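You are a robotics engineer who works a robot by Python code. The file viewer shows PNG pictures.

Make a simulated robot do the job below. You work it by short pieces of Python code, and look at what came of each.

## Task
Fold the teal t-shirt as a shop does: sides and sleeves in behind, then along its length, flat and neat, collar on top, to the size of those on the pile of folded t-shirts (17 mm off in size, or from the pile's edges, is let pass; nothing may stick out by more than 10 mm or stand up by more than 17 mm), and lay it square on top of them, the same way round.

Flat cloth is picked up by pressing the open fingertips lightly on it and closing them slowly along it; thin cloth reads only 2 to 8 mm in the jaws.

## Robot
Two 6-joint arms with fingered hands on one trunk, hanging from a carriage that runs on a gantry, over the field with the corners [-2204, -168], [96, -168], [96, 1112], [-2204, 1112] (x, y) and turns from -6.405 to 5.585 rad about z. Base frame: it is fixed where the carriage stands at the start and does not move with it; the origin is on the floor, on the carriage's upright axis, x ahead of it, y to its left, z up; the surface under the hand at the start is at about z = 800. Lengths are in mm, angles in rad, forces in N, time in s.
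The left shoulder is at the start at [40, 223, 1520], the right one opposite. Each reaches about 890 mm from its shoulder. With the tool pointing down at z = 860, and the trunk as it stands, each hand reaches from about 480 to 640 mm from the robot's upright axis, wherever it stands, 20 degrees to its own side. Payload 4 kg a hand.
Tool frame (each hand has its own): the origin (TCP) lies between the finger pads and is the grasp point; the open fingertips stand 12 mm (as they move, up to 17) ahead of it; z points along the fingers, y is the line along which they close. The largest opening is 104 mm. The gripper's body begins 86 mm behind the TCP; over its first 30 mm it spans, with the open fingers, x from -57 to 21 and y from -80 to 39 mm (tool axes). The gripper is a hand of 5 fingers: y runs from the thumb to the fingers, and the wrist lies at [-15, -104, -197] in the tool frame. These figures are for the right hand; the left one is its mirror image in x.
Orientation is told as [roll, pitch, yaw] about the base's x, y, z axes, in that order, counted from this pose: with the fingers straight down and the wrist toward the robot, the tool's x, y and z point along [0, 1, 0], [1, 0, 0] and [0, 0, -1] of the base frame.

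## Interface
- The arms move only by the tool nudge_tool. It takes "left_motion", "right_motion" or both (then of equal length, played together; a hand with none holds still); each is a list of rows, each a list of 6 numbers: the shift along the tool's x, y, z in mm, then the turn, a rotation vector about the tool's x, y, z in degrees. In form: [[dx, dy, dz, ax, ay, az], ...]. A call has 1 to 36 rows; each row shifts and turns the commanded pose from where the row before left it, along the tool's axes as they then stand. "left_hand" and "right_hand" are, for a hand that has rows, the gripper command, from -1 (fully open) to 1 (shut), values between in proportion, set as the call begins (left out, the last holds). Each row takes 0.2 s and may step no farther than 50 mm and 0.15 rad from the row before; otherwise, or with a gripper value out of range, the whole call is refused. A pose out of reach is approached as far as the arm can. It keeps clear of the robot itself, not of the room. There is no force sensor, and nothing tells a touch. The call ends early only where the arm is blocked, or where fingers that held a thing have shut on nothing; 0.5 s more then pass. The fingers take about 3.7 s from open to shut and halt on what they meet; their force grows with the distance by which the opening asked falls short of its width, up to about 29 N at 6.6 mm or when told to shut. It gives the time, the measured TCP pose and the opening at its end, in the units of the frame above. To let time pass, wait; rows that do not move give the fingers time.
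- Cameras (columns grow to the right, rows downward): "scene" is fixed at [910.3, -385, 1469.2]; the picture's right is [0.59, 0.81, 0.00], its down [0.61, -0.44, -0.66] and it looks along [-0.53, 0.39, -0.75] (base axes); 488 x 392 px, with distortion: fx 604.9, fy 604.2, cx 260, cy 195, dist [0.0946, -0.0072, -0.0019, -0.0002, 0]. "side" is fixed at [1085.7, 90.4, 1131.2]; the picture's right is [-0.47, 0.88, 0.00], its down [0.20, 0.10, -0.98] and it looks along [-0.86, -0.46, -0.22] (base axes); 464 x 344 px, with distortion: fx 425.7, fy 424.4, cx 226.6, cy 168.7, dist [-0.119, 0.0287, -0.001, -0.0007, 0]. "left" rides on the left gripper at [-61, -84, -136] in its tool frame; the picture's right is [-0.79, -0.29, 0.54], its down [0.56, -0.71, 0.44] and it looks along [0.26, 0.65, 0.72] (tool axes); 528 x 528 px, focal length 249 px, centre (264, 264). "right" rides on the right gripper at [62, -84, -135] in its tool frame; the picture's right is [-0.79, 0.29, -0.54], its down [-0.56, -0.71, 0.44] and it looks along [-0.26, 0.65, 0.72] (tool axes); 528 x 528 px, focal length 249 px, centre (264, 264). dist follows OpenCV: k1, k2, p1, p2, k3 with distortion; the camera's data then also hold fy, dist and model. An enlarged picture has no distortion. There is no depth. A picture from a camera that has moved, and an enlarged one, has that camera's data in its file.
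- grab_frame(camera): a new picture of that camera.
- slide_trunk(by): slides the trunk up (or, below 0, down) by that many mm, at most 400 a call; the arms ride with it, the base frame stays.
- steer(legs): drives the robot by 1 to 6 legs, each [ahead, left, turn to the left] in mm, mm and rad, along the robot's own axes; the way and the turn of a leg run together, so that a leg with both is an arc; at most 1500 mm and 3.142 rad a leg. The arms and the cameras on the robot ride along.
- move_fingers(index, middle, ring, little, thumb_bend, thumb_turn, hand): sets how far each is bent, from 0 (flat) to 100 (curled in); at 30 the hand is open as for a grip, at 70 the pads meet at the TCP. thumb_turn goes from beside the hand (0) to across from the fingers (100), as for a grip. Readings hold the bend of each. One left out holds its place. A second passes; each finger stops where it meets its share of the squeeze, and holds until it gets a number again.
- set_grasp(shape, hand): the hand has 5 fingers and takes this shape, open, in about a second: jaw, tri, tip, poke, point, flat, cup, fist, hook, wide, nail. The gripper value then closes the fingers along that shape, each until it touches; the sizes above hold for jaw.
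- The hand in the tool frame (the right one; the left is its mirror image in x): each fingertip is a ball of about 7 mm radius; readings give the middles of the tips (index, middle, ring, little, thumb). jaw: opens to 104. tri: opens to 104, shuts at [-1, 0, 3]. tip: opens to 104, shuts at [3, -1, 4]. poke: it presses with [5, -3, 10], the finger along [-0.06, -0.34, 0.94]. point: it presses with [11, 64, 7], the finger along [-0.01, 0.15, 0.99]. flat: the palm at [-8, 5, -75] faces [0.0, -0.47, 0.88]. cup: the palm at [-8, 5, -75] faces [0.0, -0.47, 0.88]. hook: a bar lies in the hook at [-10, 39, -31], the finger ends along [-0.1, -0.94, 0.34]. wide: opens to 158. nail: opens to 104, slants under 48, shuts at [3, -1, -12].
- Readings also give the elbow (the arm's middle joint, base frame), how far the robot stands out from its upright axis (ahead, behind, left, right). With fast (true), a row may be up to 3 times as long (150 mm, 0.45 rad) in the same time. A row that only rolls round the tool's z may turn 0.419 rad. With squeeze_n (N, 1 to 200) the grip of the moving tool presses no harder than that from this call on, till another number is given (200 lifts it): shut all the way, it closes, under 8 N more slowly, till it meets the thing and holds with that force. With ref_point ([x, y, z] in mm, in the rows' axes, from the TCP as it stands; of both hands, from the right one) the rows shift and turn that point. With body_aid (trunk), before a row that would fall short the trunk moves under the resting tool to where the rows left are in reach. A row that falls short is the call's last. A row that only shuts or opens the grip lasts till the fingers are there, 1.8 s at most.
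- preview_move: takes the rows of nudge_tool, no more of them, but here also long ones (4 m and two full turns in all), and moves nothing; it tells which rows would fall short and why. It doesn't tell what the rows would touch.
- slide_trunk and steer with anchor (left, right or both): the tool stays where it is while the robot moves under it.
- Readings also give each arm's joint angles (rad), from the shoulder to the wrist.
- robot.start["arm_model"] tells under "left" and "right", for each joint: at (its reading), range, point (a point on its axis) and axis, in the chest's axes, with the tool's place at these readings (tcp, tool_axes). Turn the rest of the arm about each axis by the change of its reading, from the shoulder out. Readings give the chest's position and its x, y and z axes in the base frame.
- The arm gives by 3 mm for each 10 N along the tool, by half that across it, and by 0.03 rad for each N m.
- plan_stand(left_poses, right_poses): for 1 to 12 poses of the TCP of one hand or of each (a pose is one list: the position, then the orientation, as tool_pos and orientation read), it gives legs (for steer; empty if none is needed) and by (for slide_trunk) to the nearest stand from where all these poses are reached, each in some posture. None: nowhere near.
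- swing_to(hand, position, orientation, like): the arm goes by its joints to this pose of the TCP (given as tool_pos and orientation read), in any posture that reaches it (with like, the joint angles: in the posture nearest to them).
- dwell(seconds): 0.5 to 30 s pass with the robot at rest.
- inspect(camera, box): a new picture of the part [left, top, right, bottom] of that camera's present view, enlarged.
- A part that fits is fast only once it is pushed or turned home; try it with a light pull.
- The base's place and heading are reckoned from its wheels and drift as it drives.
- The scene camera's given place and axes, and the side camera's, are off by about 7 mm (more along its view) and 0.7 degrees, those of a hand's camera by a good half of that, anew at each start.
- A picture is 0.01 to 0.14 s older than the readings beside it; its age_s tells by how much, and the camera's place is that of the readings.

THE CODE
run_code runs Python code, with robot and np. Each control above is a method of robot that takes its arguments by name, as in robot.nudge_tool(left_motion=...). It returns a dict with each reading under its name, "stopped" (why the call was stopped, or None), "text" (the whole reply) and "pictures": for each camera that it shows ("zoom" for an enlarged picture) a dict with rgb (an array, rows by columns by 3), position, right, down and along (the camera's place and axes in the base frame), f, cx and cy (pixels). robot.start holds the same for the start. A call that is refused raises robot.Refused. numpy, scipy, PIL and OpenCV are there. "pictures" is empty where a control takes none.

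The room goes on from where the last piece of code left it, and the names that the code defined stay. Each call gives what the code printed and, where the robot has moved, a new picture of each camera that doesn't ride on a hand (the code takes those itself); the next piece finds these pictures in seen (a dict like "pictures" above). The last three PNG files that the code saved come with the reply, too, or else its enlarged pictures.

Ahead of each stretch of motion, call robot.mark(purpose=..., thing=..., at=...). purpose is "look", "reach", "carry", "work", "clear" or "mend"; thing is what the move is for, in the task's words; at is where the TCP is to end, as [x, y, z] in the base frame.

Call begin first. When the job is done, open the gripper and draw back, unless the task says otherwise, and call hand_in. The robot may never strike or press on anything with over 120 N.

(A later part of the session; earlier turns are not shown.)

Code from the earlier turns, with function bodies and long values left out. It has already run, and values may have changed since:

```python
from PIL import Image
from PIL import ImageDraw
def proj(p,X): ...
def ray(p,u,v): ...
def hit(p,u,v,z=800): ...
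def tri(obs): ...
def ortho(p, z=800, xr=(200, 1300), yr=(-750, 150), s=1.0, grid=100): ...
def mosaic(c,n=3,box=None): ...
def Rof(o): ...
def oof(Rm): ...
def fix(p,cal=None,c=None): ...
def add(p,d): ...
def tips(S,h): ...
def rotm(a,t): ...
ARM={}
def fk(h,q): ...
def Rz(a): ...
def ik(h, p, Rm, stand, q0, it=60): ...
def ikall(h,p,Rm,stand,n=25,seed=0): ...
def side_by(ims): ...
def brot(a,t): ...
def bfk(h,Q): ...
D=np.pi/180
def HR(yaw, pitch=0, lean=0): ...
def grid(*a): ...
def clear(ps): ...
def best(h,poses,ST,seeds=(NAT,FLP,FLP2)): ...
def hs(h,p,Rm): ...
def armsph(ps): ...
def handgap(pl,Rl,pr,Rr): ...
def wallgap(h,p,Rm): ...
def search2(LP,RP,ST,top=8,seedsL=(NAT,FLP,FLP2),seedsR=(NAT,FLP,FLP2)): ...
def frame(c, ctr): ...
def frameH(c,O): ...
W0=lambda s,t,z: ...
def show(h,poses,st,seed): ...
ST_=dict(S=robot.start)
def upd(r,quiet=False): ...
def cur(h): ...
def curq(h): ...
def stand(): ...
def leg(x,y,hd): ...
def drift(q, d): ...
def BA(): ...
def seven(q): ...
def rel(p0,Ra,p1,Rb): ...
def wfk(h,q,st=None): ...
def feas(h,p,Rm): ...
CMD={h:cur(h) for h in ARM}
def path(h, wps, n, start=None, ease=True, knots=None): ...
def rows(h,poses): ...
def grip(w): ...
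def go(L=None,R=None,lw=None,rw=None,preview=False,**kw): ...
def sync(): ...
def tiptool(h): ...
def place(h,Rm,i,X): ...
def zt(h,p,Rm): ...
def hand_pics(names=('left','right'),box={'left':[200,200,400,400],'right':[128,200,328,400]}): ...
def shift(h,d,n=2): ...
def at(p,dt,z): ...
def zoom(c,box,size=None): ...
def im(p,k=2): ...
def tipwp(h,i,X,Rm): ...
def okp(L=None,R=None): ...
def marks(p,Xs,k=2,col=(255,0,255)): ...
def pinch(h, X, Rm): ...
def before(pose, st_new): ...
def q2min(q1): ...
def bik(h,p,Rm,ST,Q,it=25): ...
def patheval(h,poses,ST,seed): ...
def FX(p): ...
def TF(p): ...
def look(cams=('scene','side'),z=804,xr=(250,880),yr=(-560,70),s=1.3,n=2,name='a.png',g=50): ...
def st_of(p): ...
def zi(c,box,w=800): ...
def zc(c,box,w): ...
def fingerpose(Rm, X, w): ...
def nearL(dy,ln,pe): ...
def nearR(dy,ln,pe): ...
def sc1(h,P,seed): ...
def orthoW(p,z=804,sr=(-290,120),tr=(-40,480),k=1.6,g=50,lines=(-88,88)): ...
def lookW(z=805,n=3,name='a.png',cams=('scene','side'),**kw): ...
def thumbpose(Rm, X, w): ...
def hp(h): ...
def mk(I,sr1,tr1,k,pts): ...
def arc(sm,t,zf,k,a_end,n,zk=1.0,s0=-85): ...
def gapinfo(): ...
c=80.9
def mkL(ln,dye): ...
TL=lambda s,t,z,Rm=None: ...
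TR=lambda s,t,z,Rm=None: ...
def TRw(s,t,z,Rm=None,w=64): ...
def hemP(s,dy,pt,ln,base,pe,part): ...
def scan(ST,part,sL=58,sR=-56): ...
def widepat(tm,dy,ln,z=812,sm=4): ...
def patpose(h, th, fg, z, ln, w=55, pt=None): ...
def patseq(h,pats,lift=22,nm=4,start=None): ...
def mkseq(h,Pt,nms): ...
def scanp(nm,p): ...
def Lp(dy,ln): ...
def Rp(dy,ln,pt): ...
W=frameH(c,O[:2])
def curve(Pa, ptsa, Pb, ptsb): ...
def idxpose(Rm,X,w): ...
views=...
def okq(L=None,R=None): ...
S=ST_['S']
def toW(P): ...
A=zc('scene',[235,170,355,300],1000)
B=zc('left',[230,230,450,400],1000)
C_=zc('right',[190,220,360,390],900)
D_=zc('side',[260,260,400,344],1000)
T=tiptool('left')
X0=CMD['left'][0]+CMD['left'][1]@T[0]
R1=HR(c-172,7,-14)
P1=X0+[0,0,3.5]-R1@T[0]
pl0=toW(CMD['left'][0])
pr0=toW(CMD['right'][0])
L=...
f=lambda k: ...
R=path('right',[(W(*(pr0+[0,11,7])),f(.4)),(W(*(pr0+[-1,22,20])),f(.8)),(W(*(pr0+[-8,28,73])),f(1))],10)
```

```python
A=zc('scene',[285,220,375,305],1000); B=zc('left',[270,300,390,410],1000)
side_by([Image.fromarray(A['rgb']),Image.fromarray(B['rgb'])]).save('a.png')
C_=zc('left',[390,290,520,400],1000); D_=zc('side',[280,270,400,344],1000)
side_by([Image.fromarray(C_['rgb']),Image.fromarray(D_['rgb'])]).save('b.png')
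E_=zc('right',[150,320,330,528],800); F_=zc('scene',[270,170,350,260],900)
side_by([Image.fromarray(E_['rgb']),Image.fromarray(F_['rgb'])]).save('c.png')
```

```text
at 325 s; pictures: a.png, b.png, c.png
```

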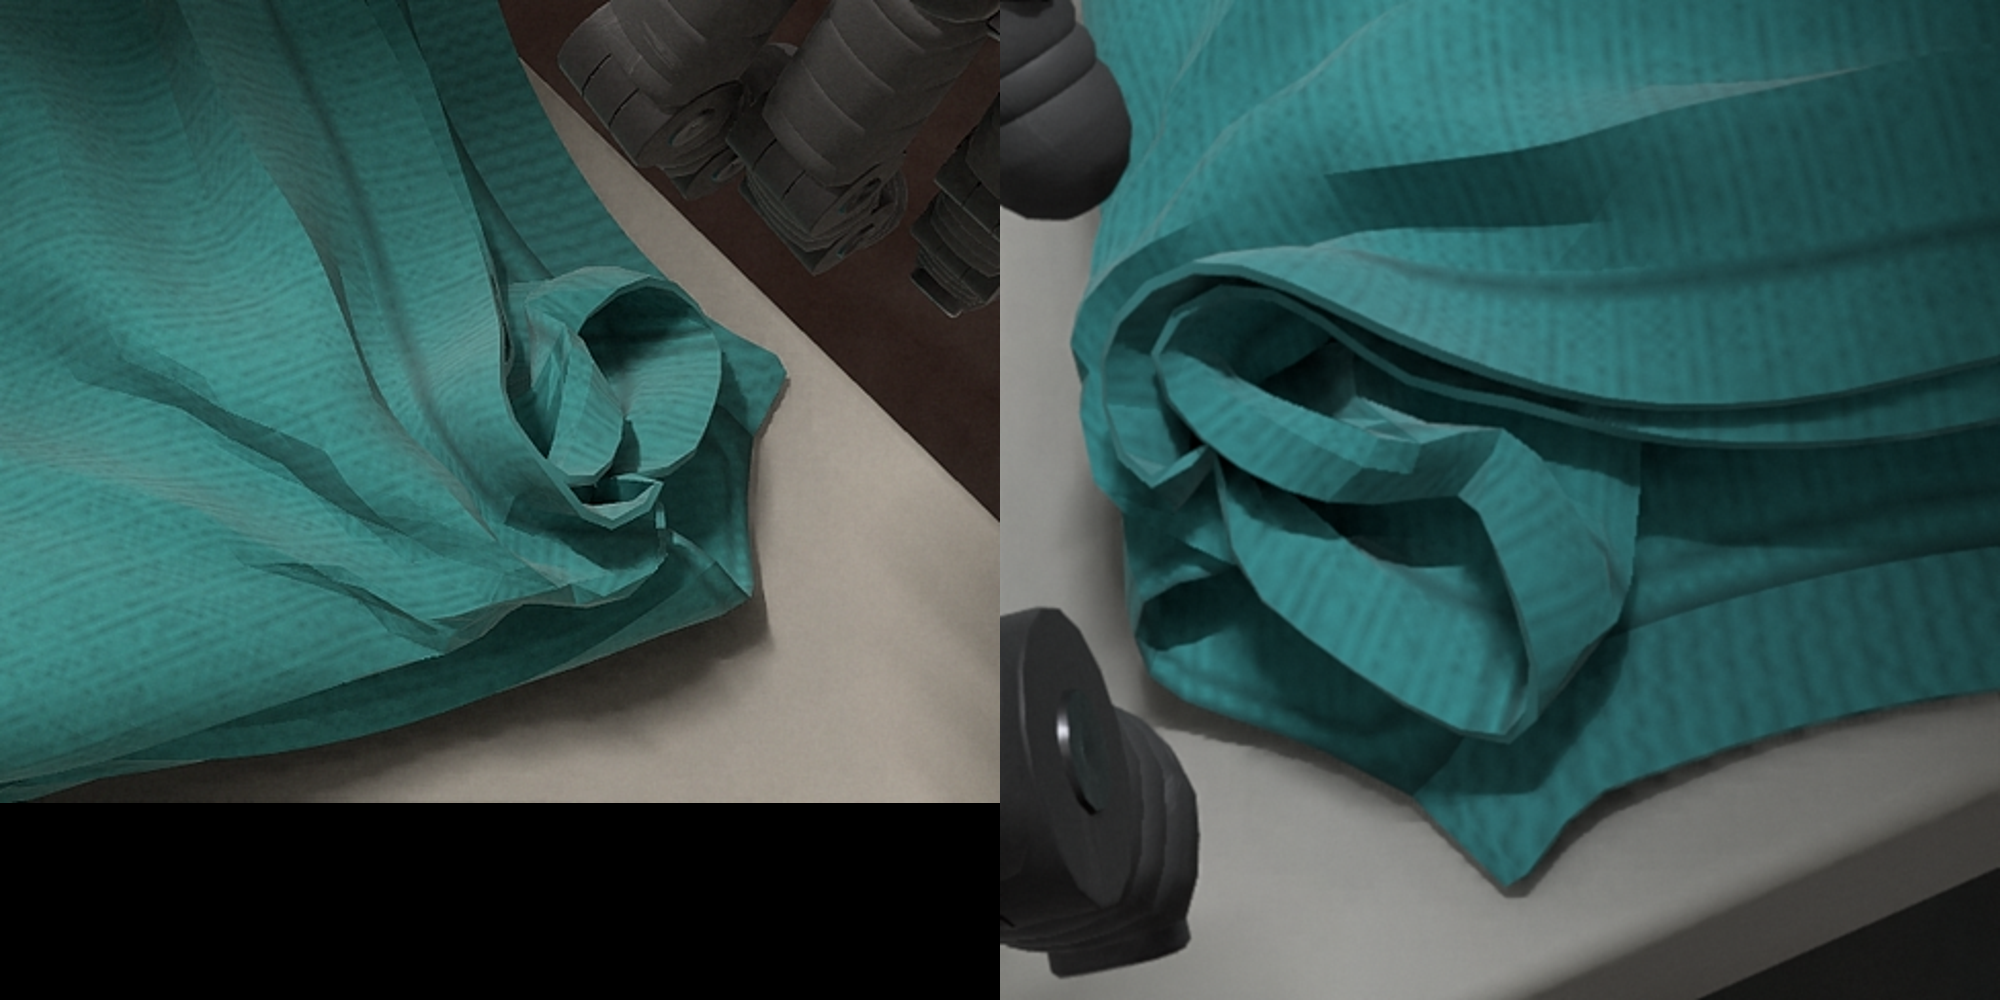

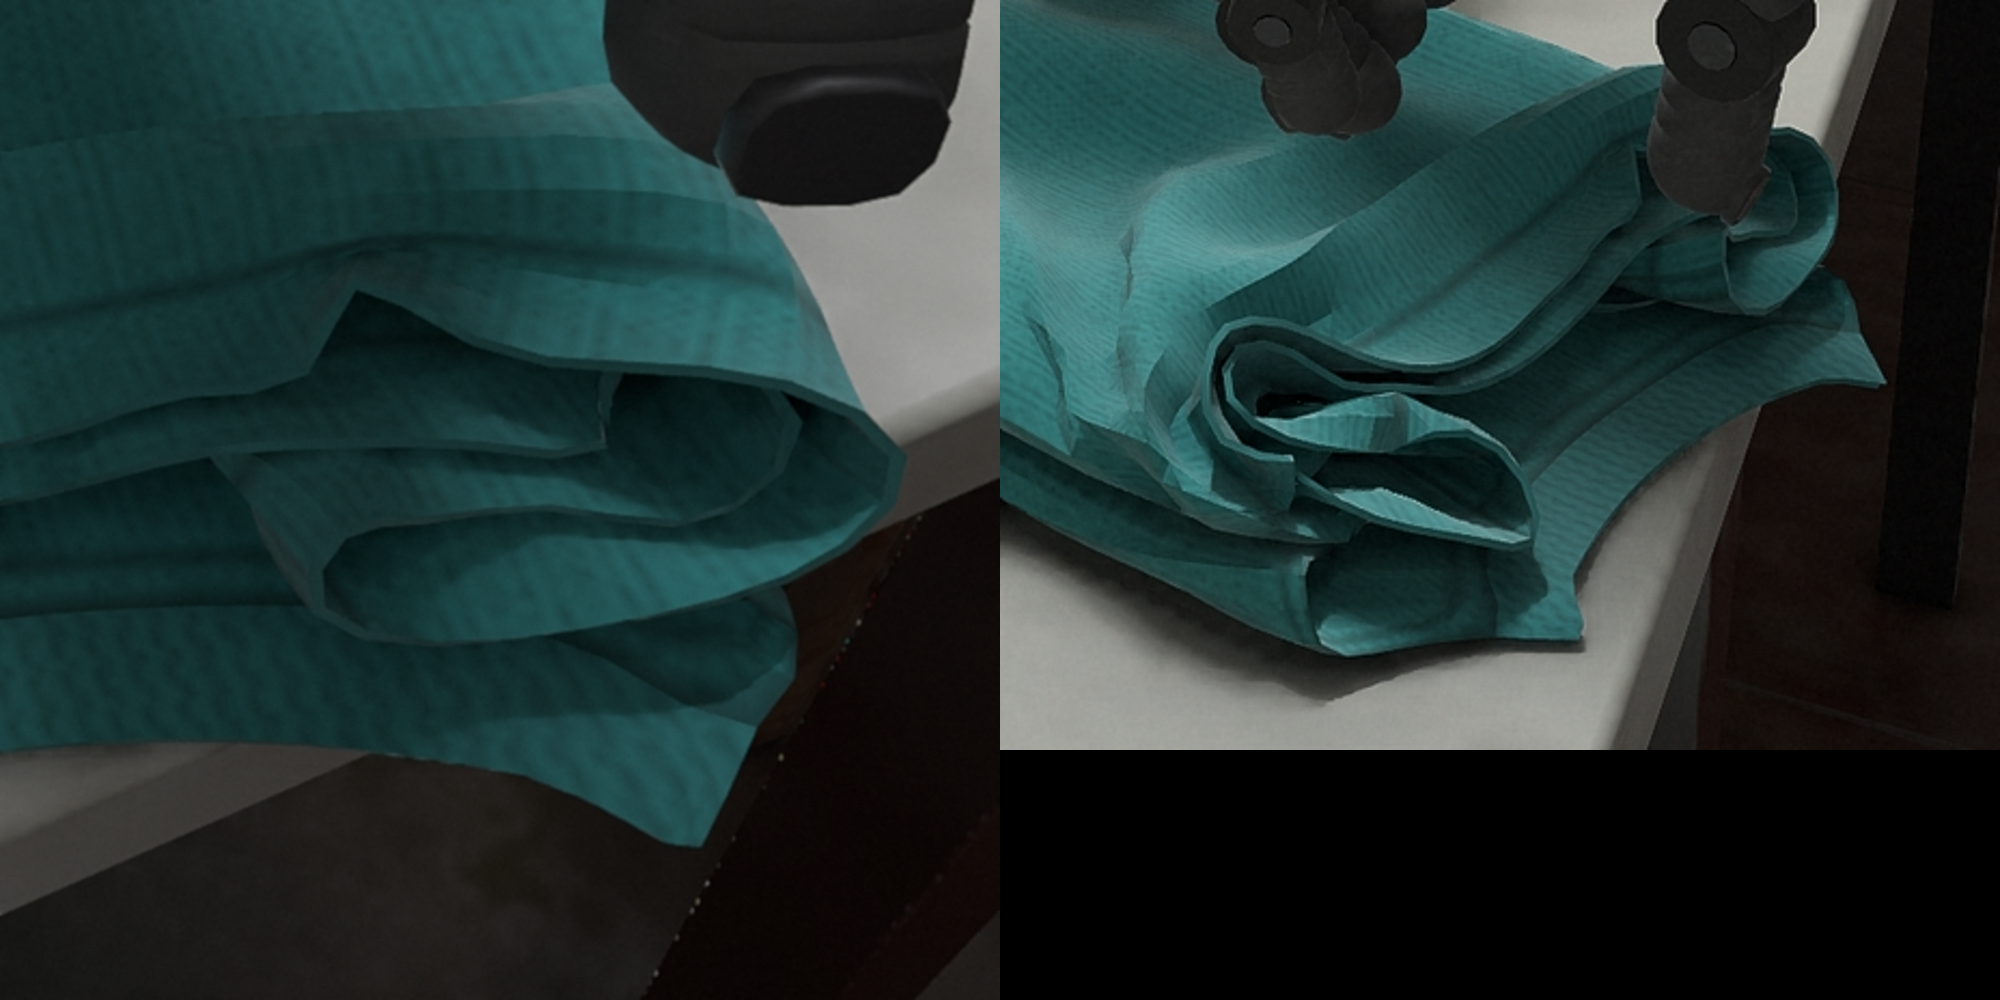

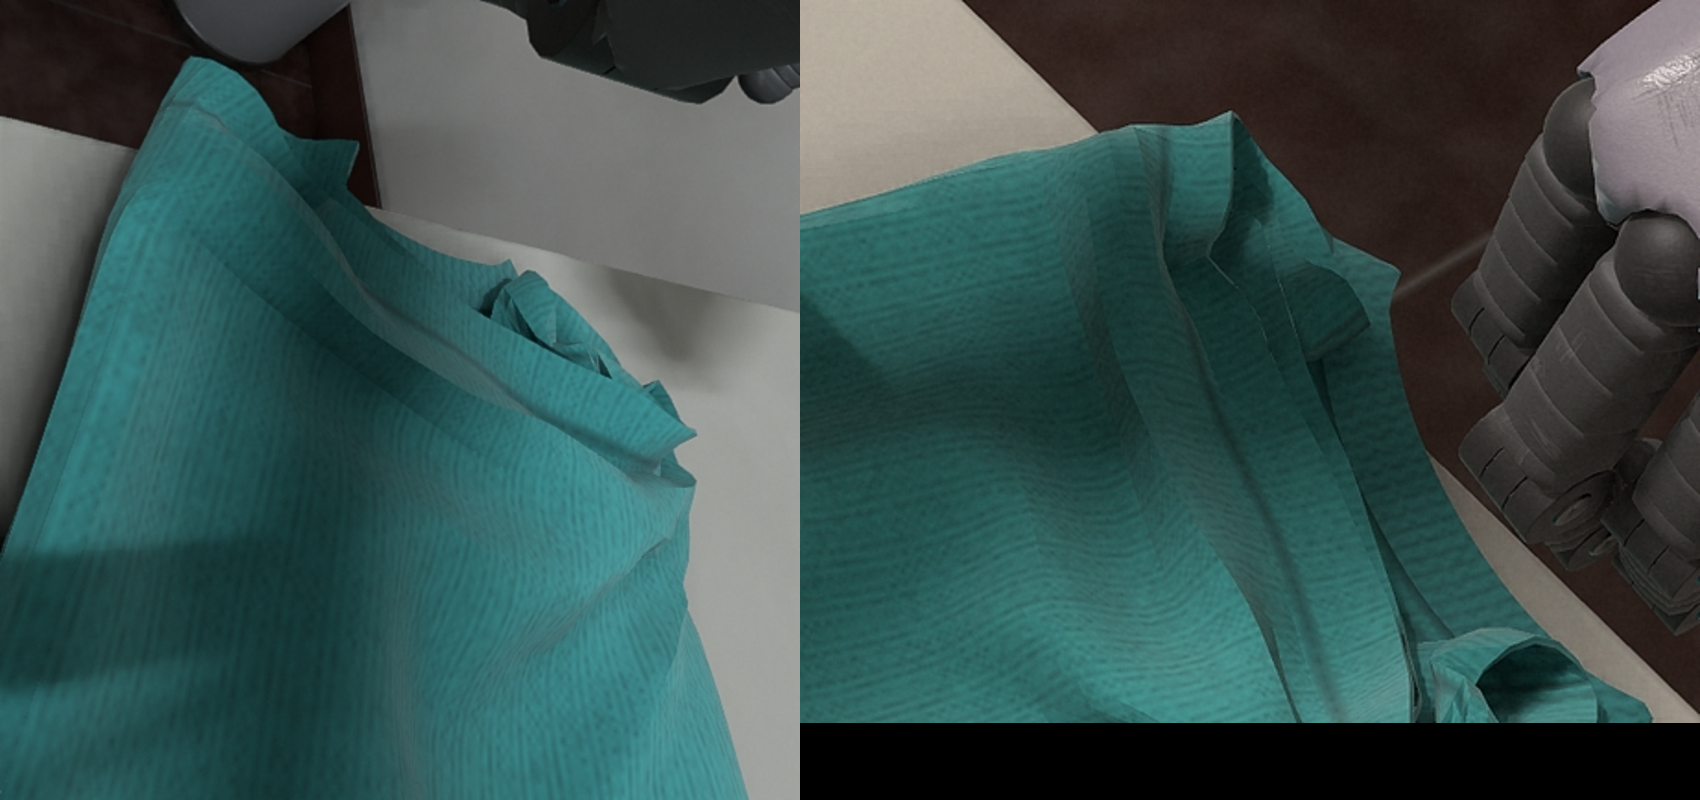

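```python
W_old=W; c_old=c
def setW(Pmid,cdeg,sm=2,tm=443):
    global W,c
    c=cdeg; u=np.array([np.cos(c*D),np.sin(c*D),0]); v=np.array([u[1],-u[0],0]); O=np.array([Pmid[0],Pmid[1],0.])-v*sm-u*tm
    W=lambda s,t,z: O+v*s+u*t+[0,0,z]
setW(W_old(15.5,450,0),72.9)
kw=dict(sr=(-130,130),tr=(170,480),k=2.6,g=20,lines=())
side_by([orthoW(zc('scene',[130,150,380,370],1000),815,**kw),orthoW(zc('left',[260,180,528,420],1000),815,**kw)]).save('a.png')
FT={'right':np.array([-10,105,-20.]),'left':np.array([10,105,-20.])}
def flatp(h,X,Rm): return (np.asarray(X,float)-Rm@FT[h],Rm)
st=stand(); print(curq('right'),curq('left'))
for yaw in (73,55,40,25,10,-10):
    Rm=HR(yaw,17,0); P=[flatp('right',W(0,255,816),Rm),flatp('right',W(0,210,816),Rm)]
    print('yaw',yaw,'wall %.0f'%wallgap('right',*P[1])); show('right',P,st,curq('right'))
for pt in (17,28,40):
    Rm=HR(c-180,pt,0); P=[flatp('left',W(55,300,816),Rm),flatp('left',W(55,380,816),Rm),flatp('left',W(-50,340,816),Rm)]
    print('pt',pt); show('left',P,st,curq('left'))
```

```text
[ 0.623 -0.246  0.976 -2.234  1.84   1.307] [ 0.476  0.136  1.689  0.759 -1.592 -0.436]
yaw 73 wall 77
  r [ 464. -245.  766.] q [ 0.83  0.02  0.53 -2.42  1.8   0.97] err 118.7 marg 0.20 sv 45 cl 81
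  r [ 451. -288.  766.] q [ 0.85  0.06  0.53 -2.43  1.87  0.92] err 143.0 marg 0.14 sv 45 cl 88
yaw 55 wall 111
  r [ 439. -229.  766.] q [ 1.34  0.05  0.03 -2.19  1.26  0.71] err 292.0 marg 0.00 sv 1 cl 144
  r [ 426. -272.  766.] q [ 1.4   0.11  0.03 -2.2   1.26  0.65] err 338.0 marg 0.00 sv 1 cl 119
yaw 40 wall 154
  r [ 423. -211.  766.] q [ 1.12  0.06  0.03 -2.07  1.19  0.89] err 60.2 marg 0.00 sv 2 cl 121
  r [ 409. -254.  766.] q [ 1.26  0.11  0.03 -2.07  1.15  0.77] err 99.7 marg 0.00 sv 2 cl 122
yaw 25 wall 209
  r [ 412. -188.  766.] q [ 0.57  0.06  0.75 -2.11  1.26  1.49] err 0.0 marg 0.46 sv 66 cl 22
  r [ 398. -231.  766.] q [ 0.7   0.12  0.52 -2.05  1.25  1.37] err 0.0 marg 0.49 sv 47 cl 22
yaw 10 wall 271
  r [ 407. -164.  766.] q [ 0.35  0.03  1.11 -2.19  1.1   1.8 ] err 0.1 marg 0.43 sv 82 cl 22
  r [ 393. -207.  766.] q [ 0.43  0.1   0.98 -2.11  1.1   1.72] err 0.0 marg 0.50 sv 77 cl 22
yaw -10 wall 330
  r [ 410. -131.  766.] q [ 0.15 -0.07  1.42 -2.49  0.89  2.19] err 0.0 marg 0.24 sv 74 cl 14
  r [ 397. -174.  766.] q [ 0.22  0.02  1.33 -2.38  0.89  2.15] err 0.0 marg 0.42 sv 71 cl 18
pt 17
  l [586. -37. 766.] q [ 0.36  0.08  1.4   0.88 -1.25 -1.07] err 0.0 marg 0.48 sv 90 cl 22
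  l [609.  39. 766.] q [ 0.23  0.27  1.54  1.06 -1.26 -1.05] err 0.0 marg 0.67 sv 89 cl 22
  l [497.  32. 766.] q [ 0.03  0.03  1.83  0.81 -1.31 -0.97] err 0.0 marg 0.43 sv 90 cl 22
pt 28
  l [582. -48. 749.] q [ 0.35  0.13  1.27  1.17 -1.12 -1.27] err 0.0 marg 0.53 sv 72 cl -19
  l [606.  28. 749.] q [ 0.23  0.3   1.4   1.34 -1.13 -1.27] err 0.0 marg 0.70 sv 74 cl -19
  l [494.  21. 749.] q [-0.    0.1   1.73  1.09 -1.12 -1.14] err 0.0 marg 0.50 sv 81 cl -19
pt 40
  l [578. -63. 733.] q [ 0.41  0.16  1.01  1.54 -1.06 -1.61] err 0.0 marg 0.56 sv 51 cl -65
  l [601.  13. 733.] q [ 0.28  0.31  1.15  1.68 -1.11 -1.59] err 0.0 marg 0.71 sv 58 cl -65
  l [489.   6. 733.] q [ 0.02  0.15  1.54  1.46 -1.01 -1.44] err 0.0 marg 0.55 sv 68 cl -65
at 325 s; pictures: a.png
```

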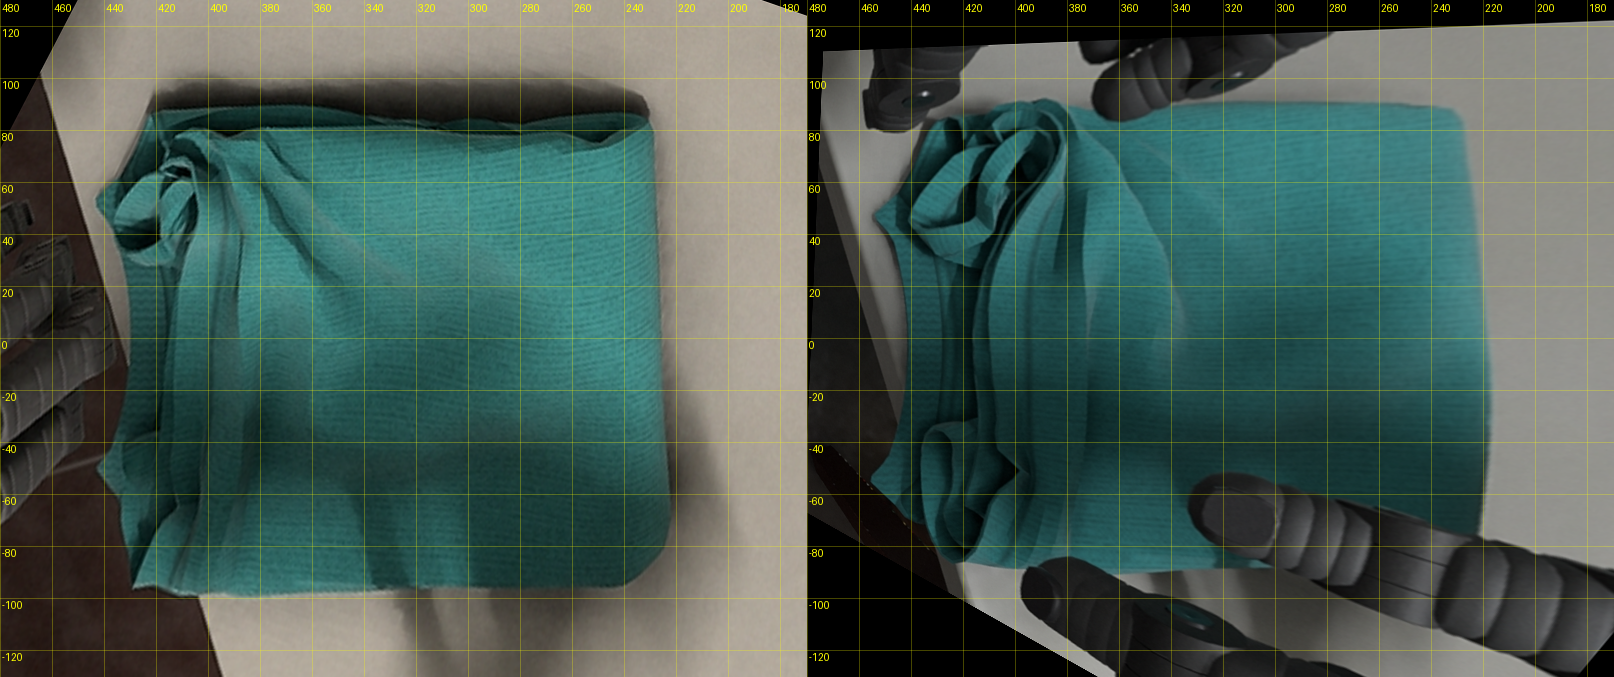

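```python
Rm=HR(c-85,14,0); Pn=flatp('right',W(0,252,816),Rm)[0]; Pn[2]=872
R=path('right',[(np.array([435,-60,900.]),HR(32,20,-5)),(Pn,Rm)],14)
show('right',R[1::4]+R[-1:],stand(),curq('right'))
if okp(R=R):
    robot.mark(purpose='reach',thing='fold edge of the teal t-shirt',at=list(map(float,Pn)))
    go(R=R)
    r=upd(robot.set_grasp(shape='flat',hand='right'),quiet=True)
    r=upd(robot.set_grasp(shape='flat',hand='left'),quiet=True)
    for h in ARM: print(h,r[h+'_bend'],np.round(tiptool(h),1).tolist())
    a=robot.grab_frame(camera='scene')['pictures']['scene']['rgb']; b=robot.grab_frame(camera='side')['pictures']['side']['rgb']
    side_by([Image.fromarray(a).resize((976,784),Image.BICUBIC),Image.fromarray(b).resize((928,688),Image.BICUBIC)]).save('a.png')
    pl=hp('left'); pr=hp('right')
    side_by([Image.fromarray(pl['rgb']).resize((900,900),Image.BICUBIC),Image.fromarray(pr['rgb']).resize((900,900),Image.BICUBIC)]).save('b.png')
```

```text
r [463. -12. 904.] q [ 0.55 -0.22  1.12 -2.23  1.79  1.43] err 0.0 marg 0.18 sv 94 cl 91
  r [439. -52. 901.] q [ 0.38 -0.15  1.46 -2.29  1.59  1.77] err 0.0 marg 0.21 sv 109 cl 72
  r [419. -97. 889.] q [ 0.26 -0.09  1.66 -2.47  1.36  2.17] err 0.0 marg 0.23 sv 100 cl 57
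  r [ 408. -130.  872.] q [ 0.21 -0.09  1.74 -2.7   1.24  2.48] err 0.0 marg 0.17 sv 95 cl 52
  r [ 408. -130.  872.] q [ 0.21 -0.09  1.74 -2.7   1.24  2.48] err 0.0 marg 0.17 sv 95 cl 52
t 328.2 stopped None base [88.9, 304.4, -0.874] chest [90.9, 304.4, 1250.0] hd -50.12
  left [610.2, -16.6, 905.5] [-12.   -8.  -91.1] w 34.6 q [ 0.48  0.14  1.69  0.76 -1.6  -0.44]
  right [408.0, -130.5, 872.6] [ -0.1 -13.9 -12.3] w 33.3 q [ 0.21 -0.1   1.74 -2.7   1.24  2.48]
   right meas-cmd [ 0.1 -0.3  0.6] [-0.1  0.1 -0.2] tips [[466.3, -131.7, 883.9], [466.0, -154.1, 885.4], [459.2, -174.1, 888.1], [417.3, -131.0, 880.1]]
left [3.0, 2.0, 6.0, 10.0, 73.0, 6.0] [[-15.2, 92.7, -21.0], [10.2, 103.1, -16.0], [34.5, 90.7, -17.1], [57.6, 69.4, -29.7], [-45.5, 51.9, -44.7]]
right [2.0, 0.0, 0.0, 3.0, 32.0, 0.0] [[15.1, 93.2, -19.7], [-10.0, 105.8, -19.2], [-35.1, 96.9, -23.4], [-59.4, 72.4, -32.7], [42.5, 56.0, -47.0]]
at 330 s; pictures: scene, side, a.png, b.png
```

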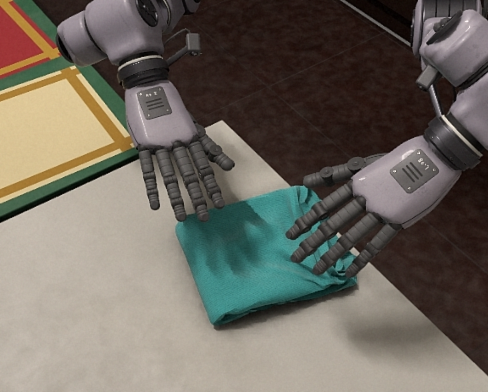

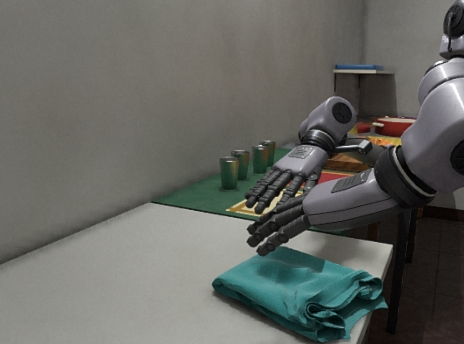

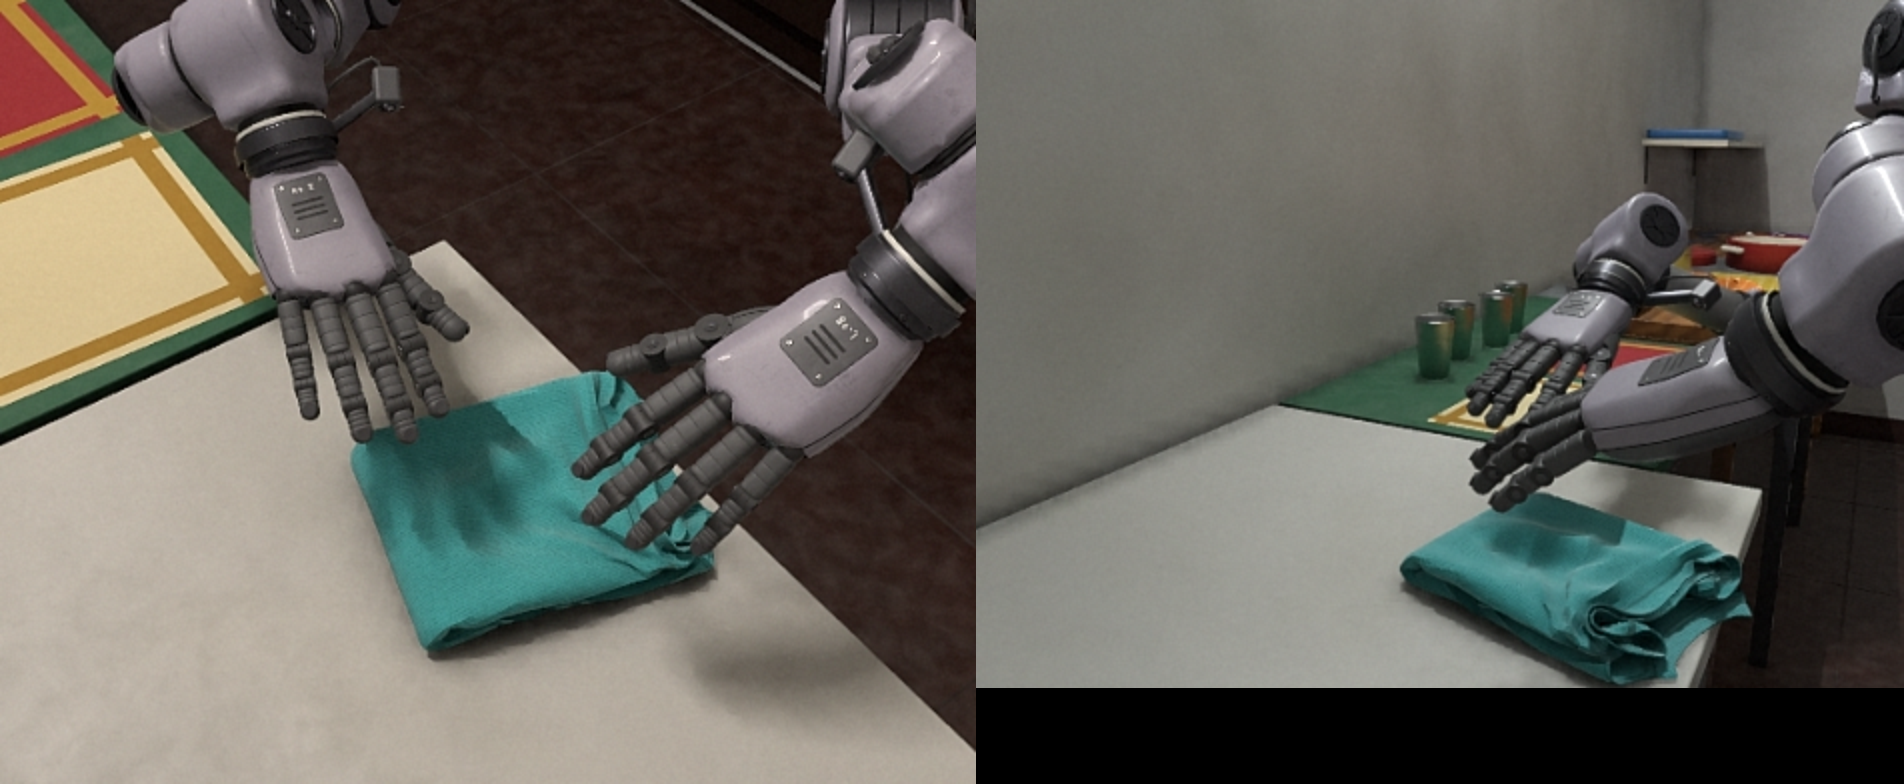

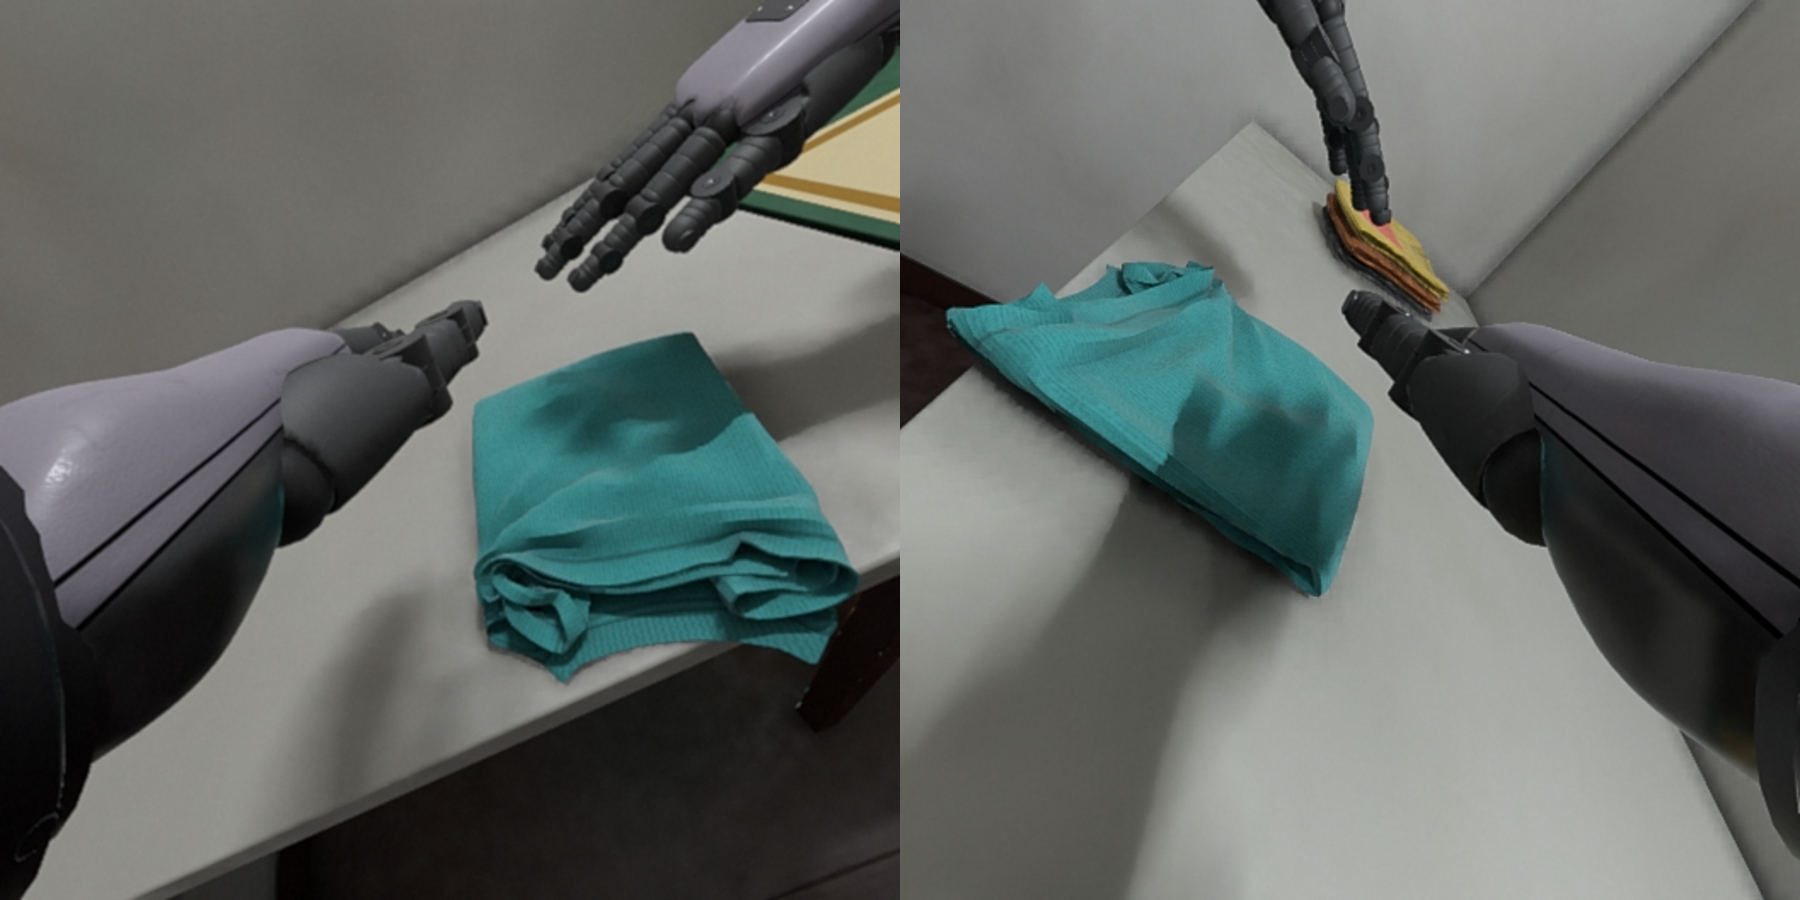

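```python
r=robot.grab_frame(camera='side'); print([k for k in r if 'finger' in k or 'bend' in k])
if 'left_fingertips' in r:
    ST_['S']=r
for h in ARM: print(h,np.round(tiptool(h),1).tolist())
FL={'right':np.array([[15.1,93.2,-19.7],[-10,105.8,-19.2],[-35.1,96.9,-23.4],[-59.4,72.4,-32.7],[42.5,56,-47]])}
FL['left']=FL['right']*[-1,1,1]
def flatp(h,s,t,z,yaw,pt=24,ln=None,T=None,Wf=None):
    # middle fingertip over (s,t), lowest fingertip centre at z
    T=FL[h] if T is None else T
    if ln is None: ln=2.5 if h=='right' else -2.5
    Rm=HR(yaw,pt,ln); Q=T@Rm.T; P=(Wf or W)(s,t,0)-Q[1]; P[2]=z-Q[:4,2].min()
    return P,Rm
for ln in (2.5,-2.5):
    P,Rm=flatp('right',25,276,812,c-88,24,ln); print(ln,toW(P+FL['right']@Rm.T).round(1).tolist())
R=path('right',[flatp('right',25,276,850,c-88,22),flatp('right',25,276,822,c-88),flatp('right',25,276,812,c-88)],10,knots=[0,.45,.8,1])
R2=path('right',[flatp('right',25,236,812,c-88)],7,start=R[-1])
show('right',[R[-1],R2[-1]],stand(),curq('right')); print(okq(R=R+R2))
```

```text
[]
left [[-15.2, 92.7, -21.0], [10.2, 103.1, -16.0], [34.5, 90.7, -17.1], [57.6, 69.4, -29.7], [-45.5, 51.9, -44.7]]
right [[15.1, 93.2, -19.7], [-10.0, 105.8, -19.2], [-35.1, 96.9, -23.4], [-59.4, 72.4, -32.7], [42.5, 56.0, -47.0]]
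2.5 [[12.0, 300.6, 812.0], [25.0, 276.0, 815.7], [16.5, 250.4, 814.9], [-8.4, 224.9, 812.4], [-34.5, 325.2, 822.9]]
-2.5 [[12.9, 300.7, 812.0], [25.0, 276.0, 817.7], [15.6, 250.8, 818.9], [-10.2, 226.0, 818.4], [-32.7, 327.7, 820.7]]
  r [ 448. -111.  756.] q [ 0.12 -0.16  1.3  -2.38  0.68  2.06] err 0.1 marg 0.06 sv 55 cl -4
  r [ 437. -149.  756.] q [ 0.18 -0.09  1.24 -2.29  0.68  2.04] err 0.0 marg 0.21 sv 54 cl -4
(True, 'every row is in reach\nright fingertips at the last pose, as now bent (base frame): [[514.0, -156.0, 812.0], [5')
at 330 s; pictures: scene, side
```

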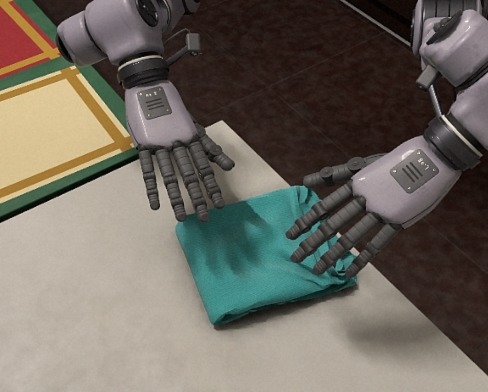

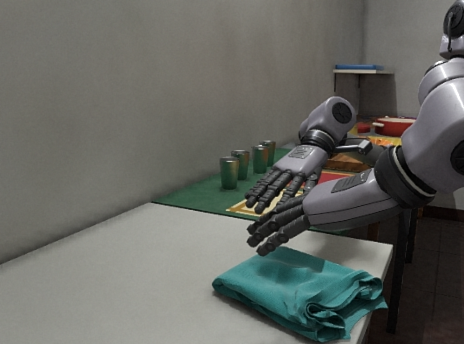

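```python
R=path('right',[flatp('right',25,276,840,c-86,22)],7)
if okp(R=R):
    robot.mark(purpose='reach',thing='fold edge of the teal t-shirt',at=list(map(float,R[-1][0])))
    go(R=R)
    for h in ARM: print(h,np.round(tiptool(h),1).tolist())
    A=zc('side',[200,130,440,344],1000); B=zc('scene',[40,20,360,340],900)
    side_by([Image.fromarray(A['rgb']),Image.fromarray(B['rgb'])]).save('a.png')
    Image.fromarray(zc('left',[280,40,528,400],700)['rgb']).save('b.png')
```

```text
t 332.0 stopped None base [88.9, 304.5, -0.874] chest [90.9, 304.4, 1250.0] hd -50.12
  left [610.1, -16.6, 905.5] [-12.   -8.  -91.1] w 0.0 q [ 0.48  0.14  1.69  0.76 -1.6  -0.44]
  right [444.8, -114.0, 786.1] [  2.3 -21.9 -13.3] w 0.0 q [ 0.14 -0.15  1.42 -2.49  0.82  2.19]
   right meas-cmd [-0.6 -0.5 -0.1] [-0.2  0.2 -0.3] tips [[524.9, -118.2, 839.7], [531.1, -145.4, 843.0], [516.1, -167.8, 842.6], [487.5, -85.4, 853.0]]
left [[-15.0, 96.2, -23.6], [9.9, 106.2, -18.6], [35.0, 97.1, -23.9], [59.4, 75.2, -36.3], [-39.5, 55.8, -46.9]]
right [[15.1, 93.2, -19.7], [-10.0, 105.8, -19.2], [-35.1, 96.9, -23.4], [-59.7, 71.9, -32.5], [39.6, 57.4, -47.5]]
at 332 s; pictures: scene, side, a.png, b.png
```

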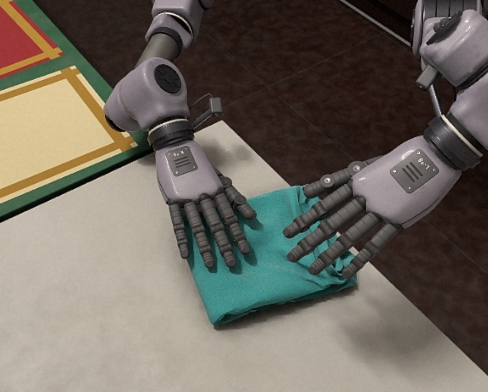

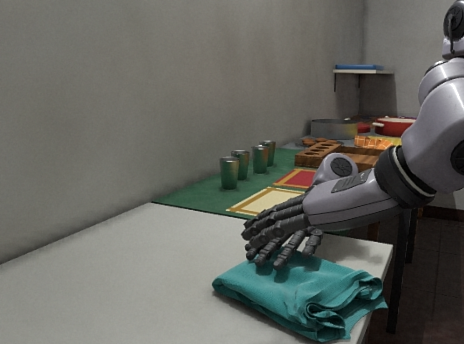

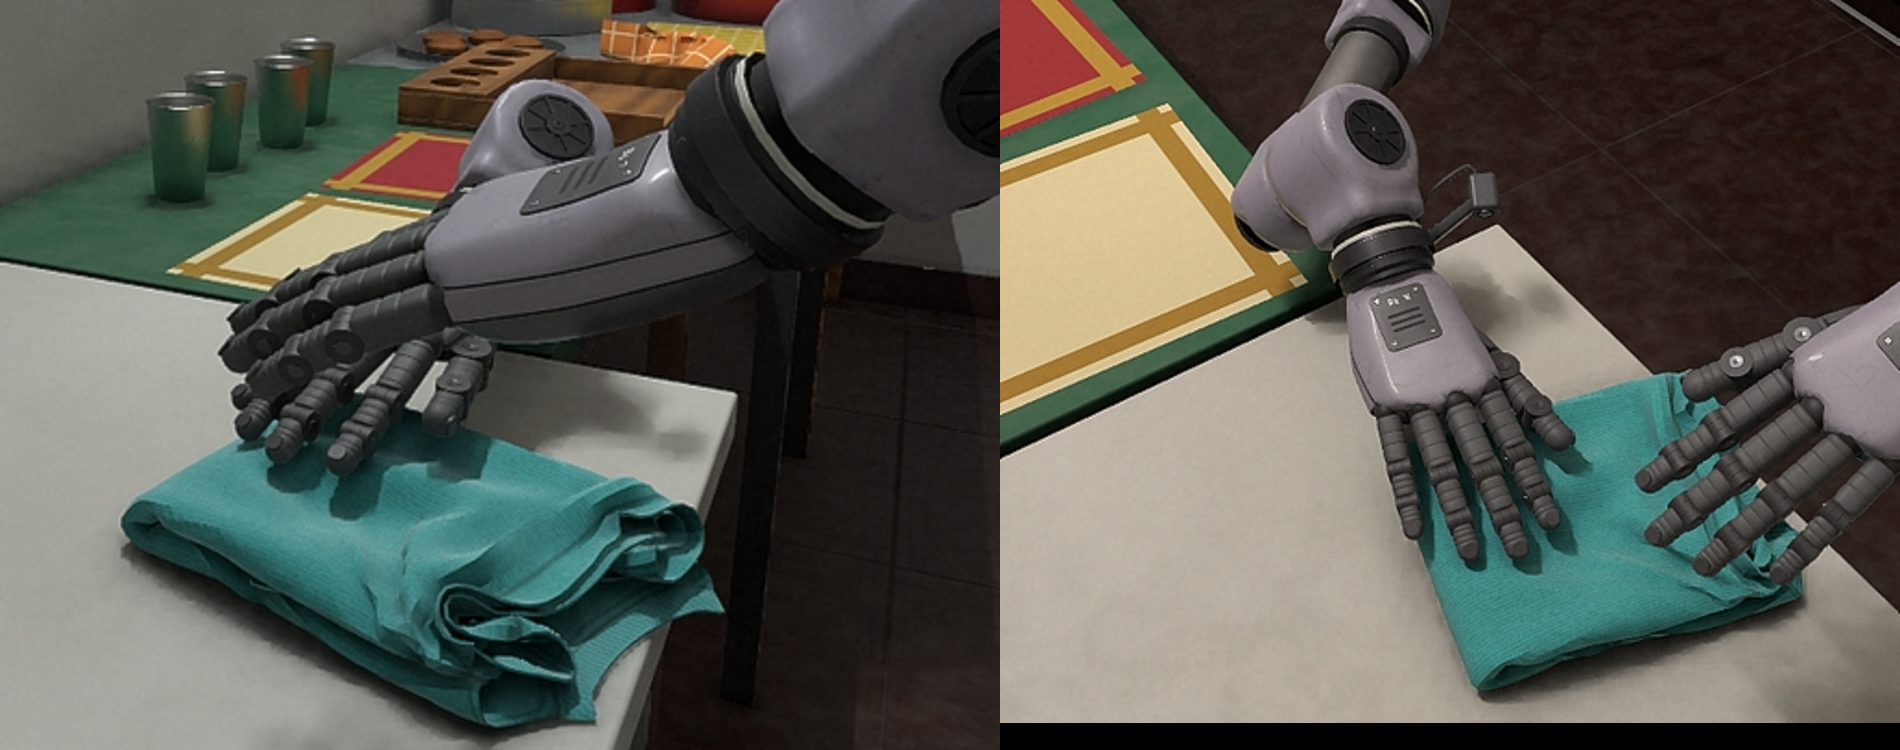

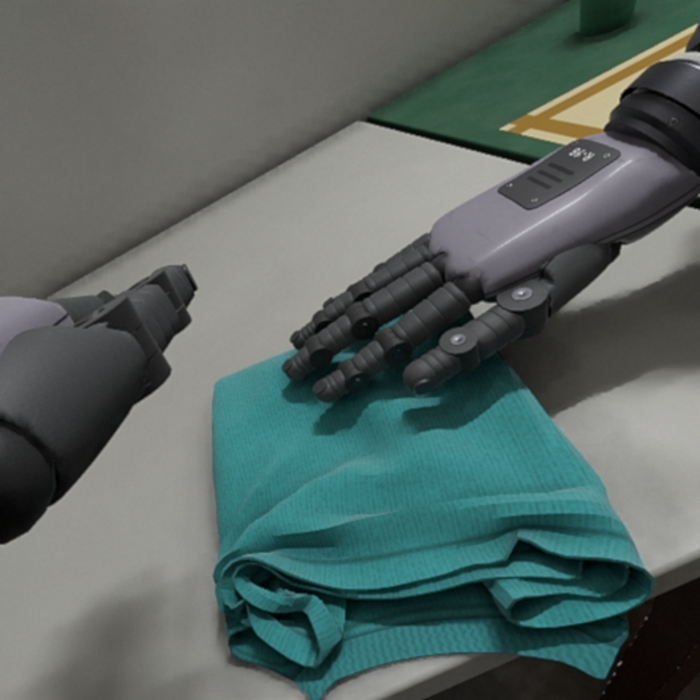

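```python
s_=bik('right',*CMD['right'],[stand()],curq('right').reshape(1,6),30); ps=s_['ps'][0]; print(ps.round(0))
im=Image.fromarray(B['rgb']); d=ImageDraw.Draw(im)
for i,P in enumerate(ps):
    u,v=proj(B,P); d.ellipse([u-4,v-4,u+4,v+4],fill='red'); d.text((u+5,v),str(i),fill='yellow')
im.crop((100,0,600,400)).resize((1250,1000),Image.BICUBIC).save('a.png')
```

```text
[[  -0.  176. 1250.]
 [ -55.  131. 1250.]
 [  35.  103.  917.]
 [ 103.   32.  886.]
 [ 274.  -98.  929.]
 [ 320. -107.  901.]]
at 332 s; pictures: a.png
```

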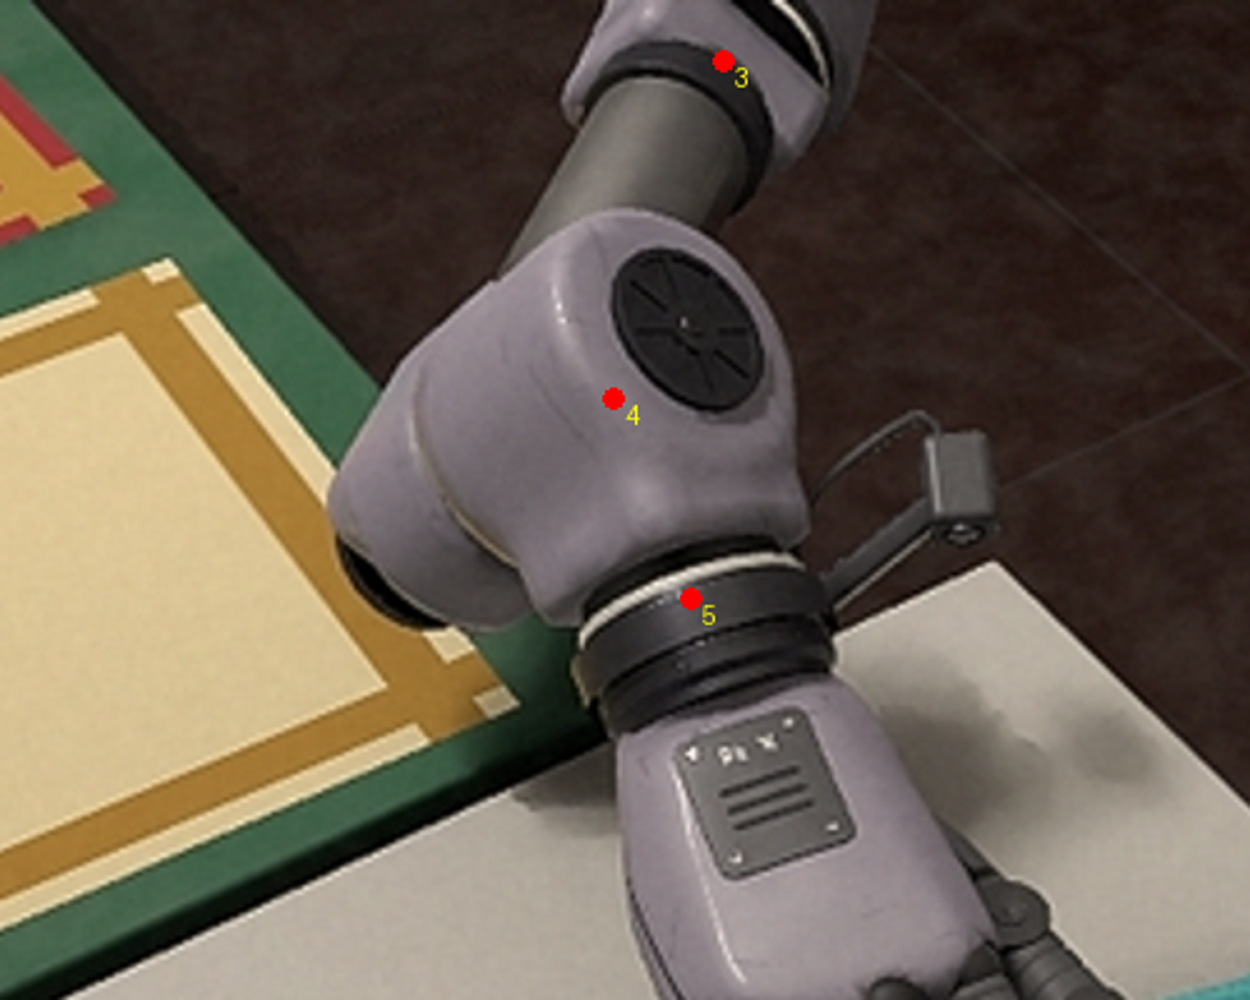

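```python
def wristlow(h,p,Rm,q0,st=None):
    st=stand() if st is None else st
    s_=bik(h,p,Rm,[st],np.array(q0,float).reshape(1,6),60); ps=s_['ps'][0]
    a6=(ps[5]-ps[4]); a6/=np.linalg.norm(a6); a4=ps[4]-ps[3]; a4/=np.linalg.norm(a4)
    a5=np.cross(a4,a6); a5/=np.linalg.norm(a5)
    return ps,a5,s_['q'][0]
ps,a5,q=wristlow('right',*CMD['right'],curq('right')); print(a5)
for k in (-120,-100,-80,-60,40,60): print(k,(ps[4]+a5*k).round(0),((proj(B,ps[4]+a5*k)-[100,0])*2.5).round(0))
```

```text
[0.444 0.749 0.492]
-120 [ 221. -188.  870.] [237. 604.]
-100 [ 230. -173.  880.] [298. 571.]
-80 [ 239. -158.  890.] [359. 538.]
-60 [ 247. -143.  900.] [421. 504.]
40 [292. -68. 949.] [746. 328.]
60 [301. -53. 959.] [814. 291.]
at 332 s; pictures: none, as the robot has not moved
```

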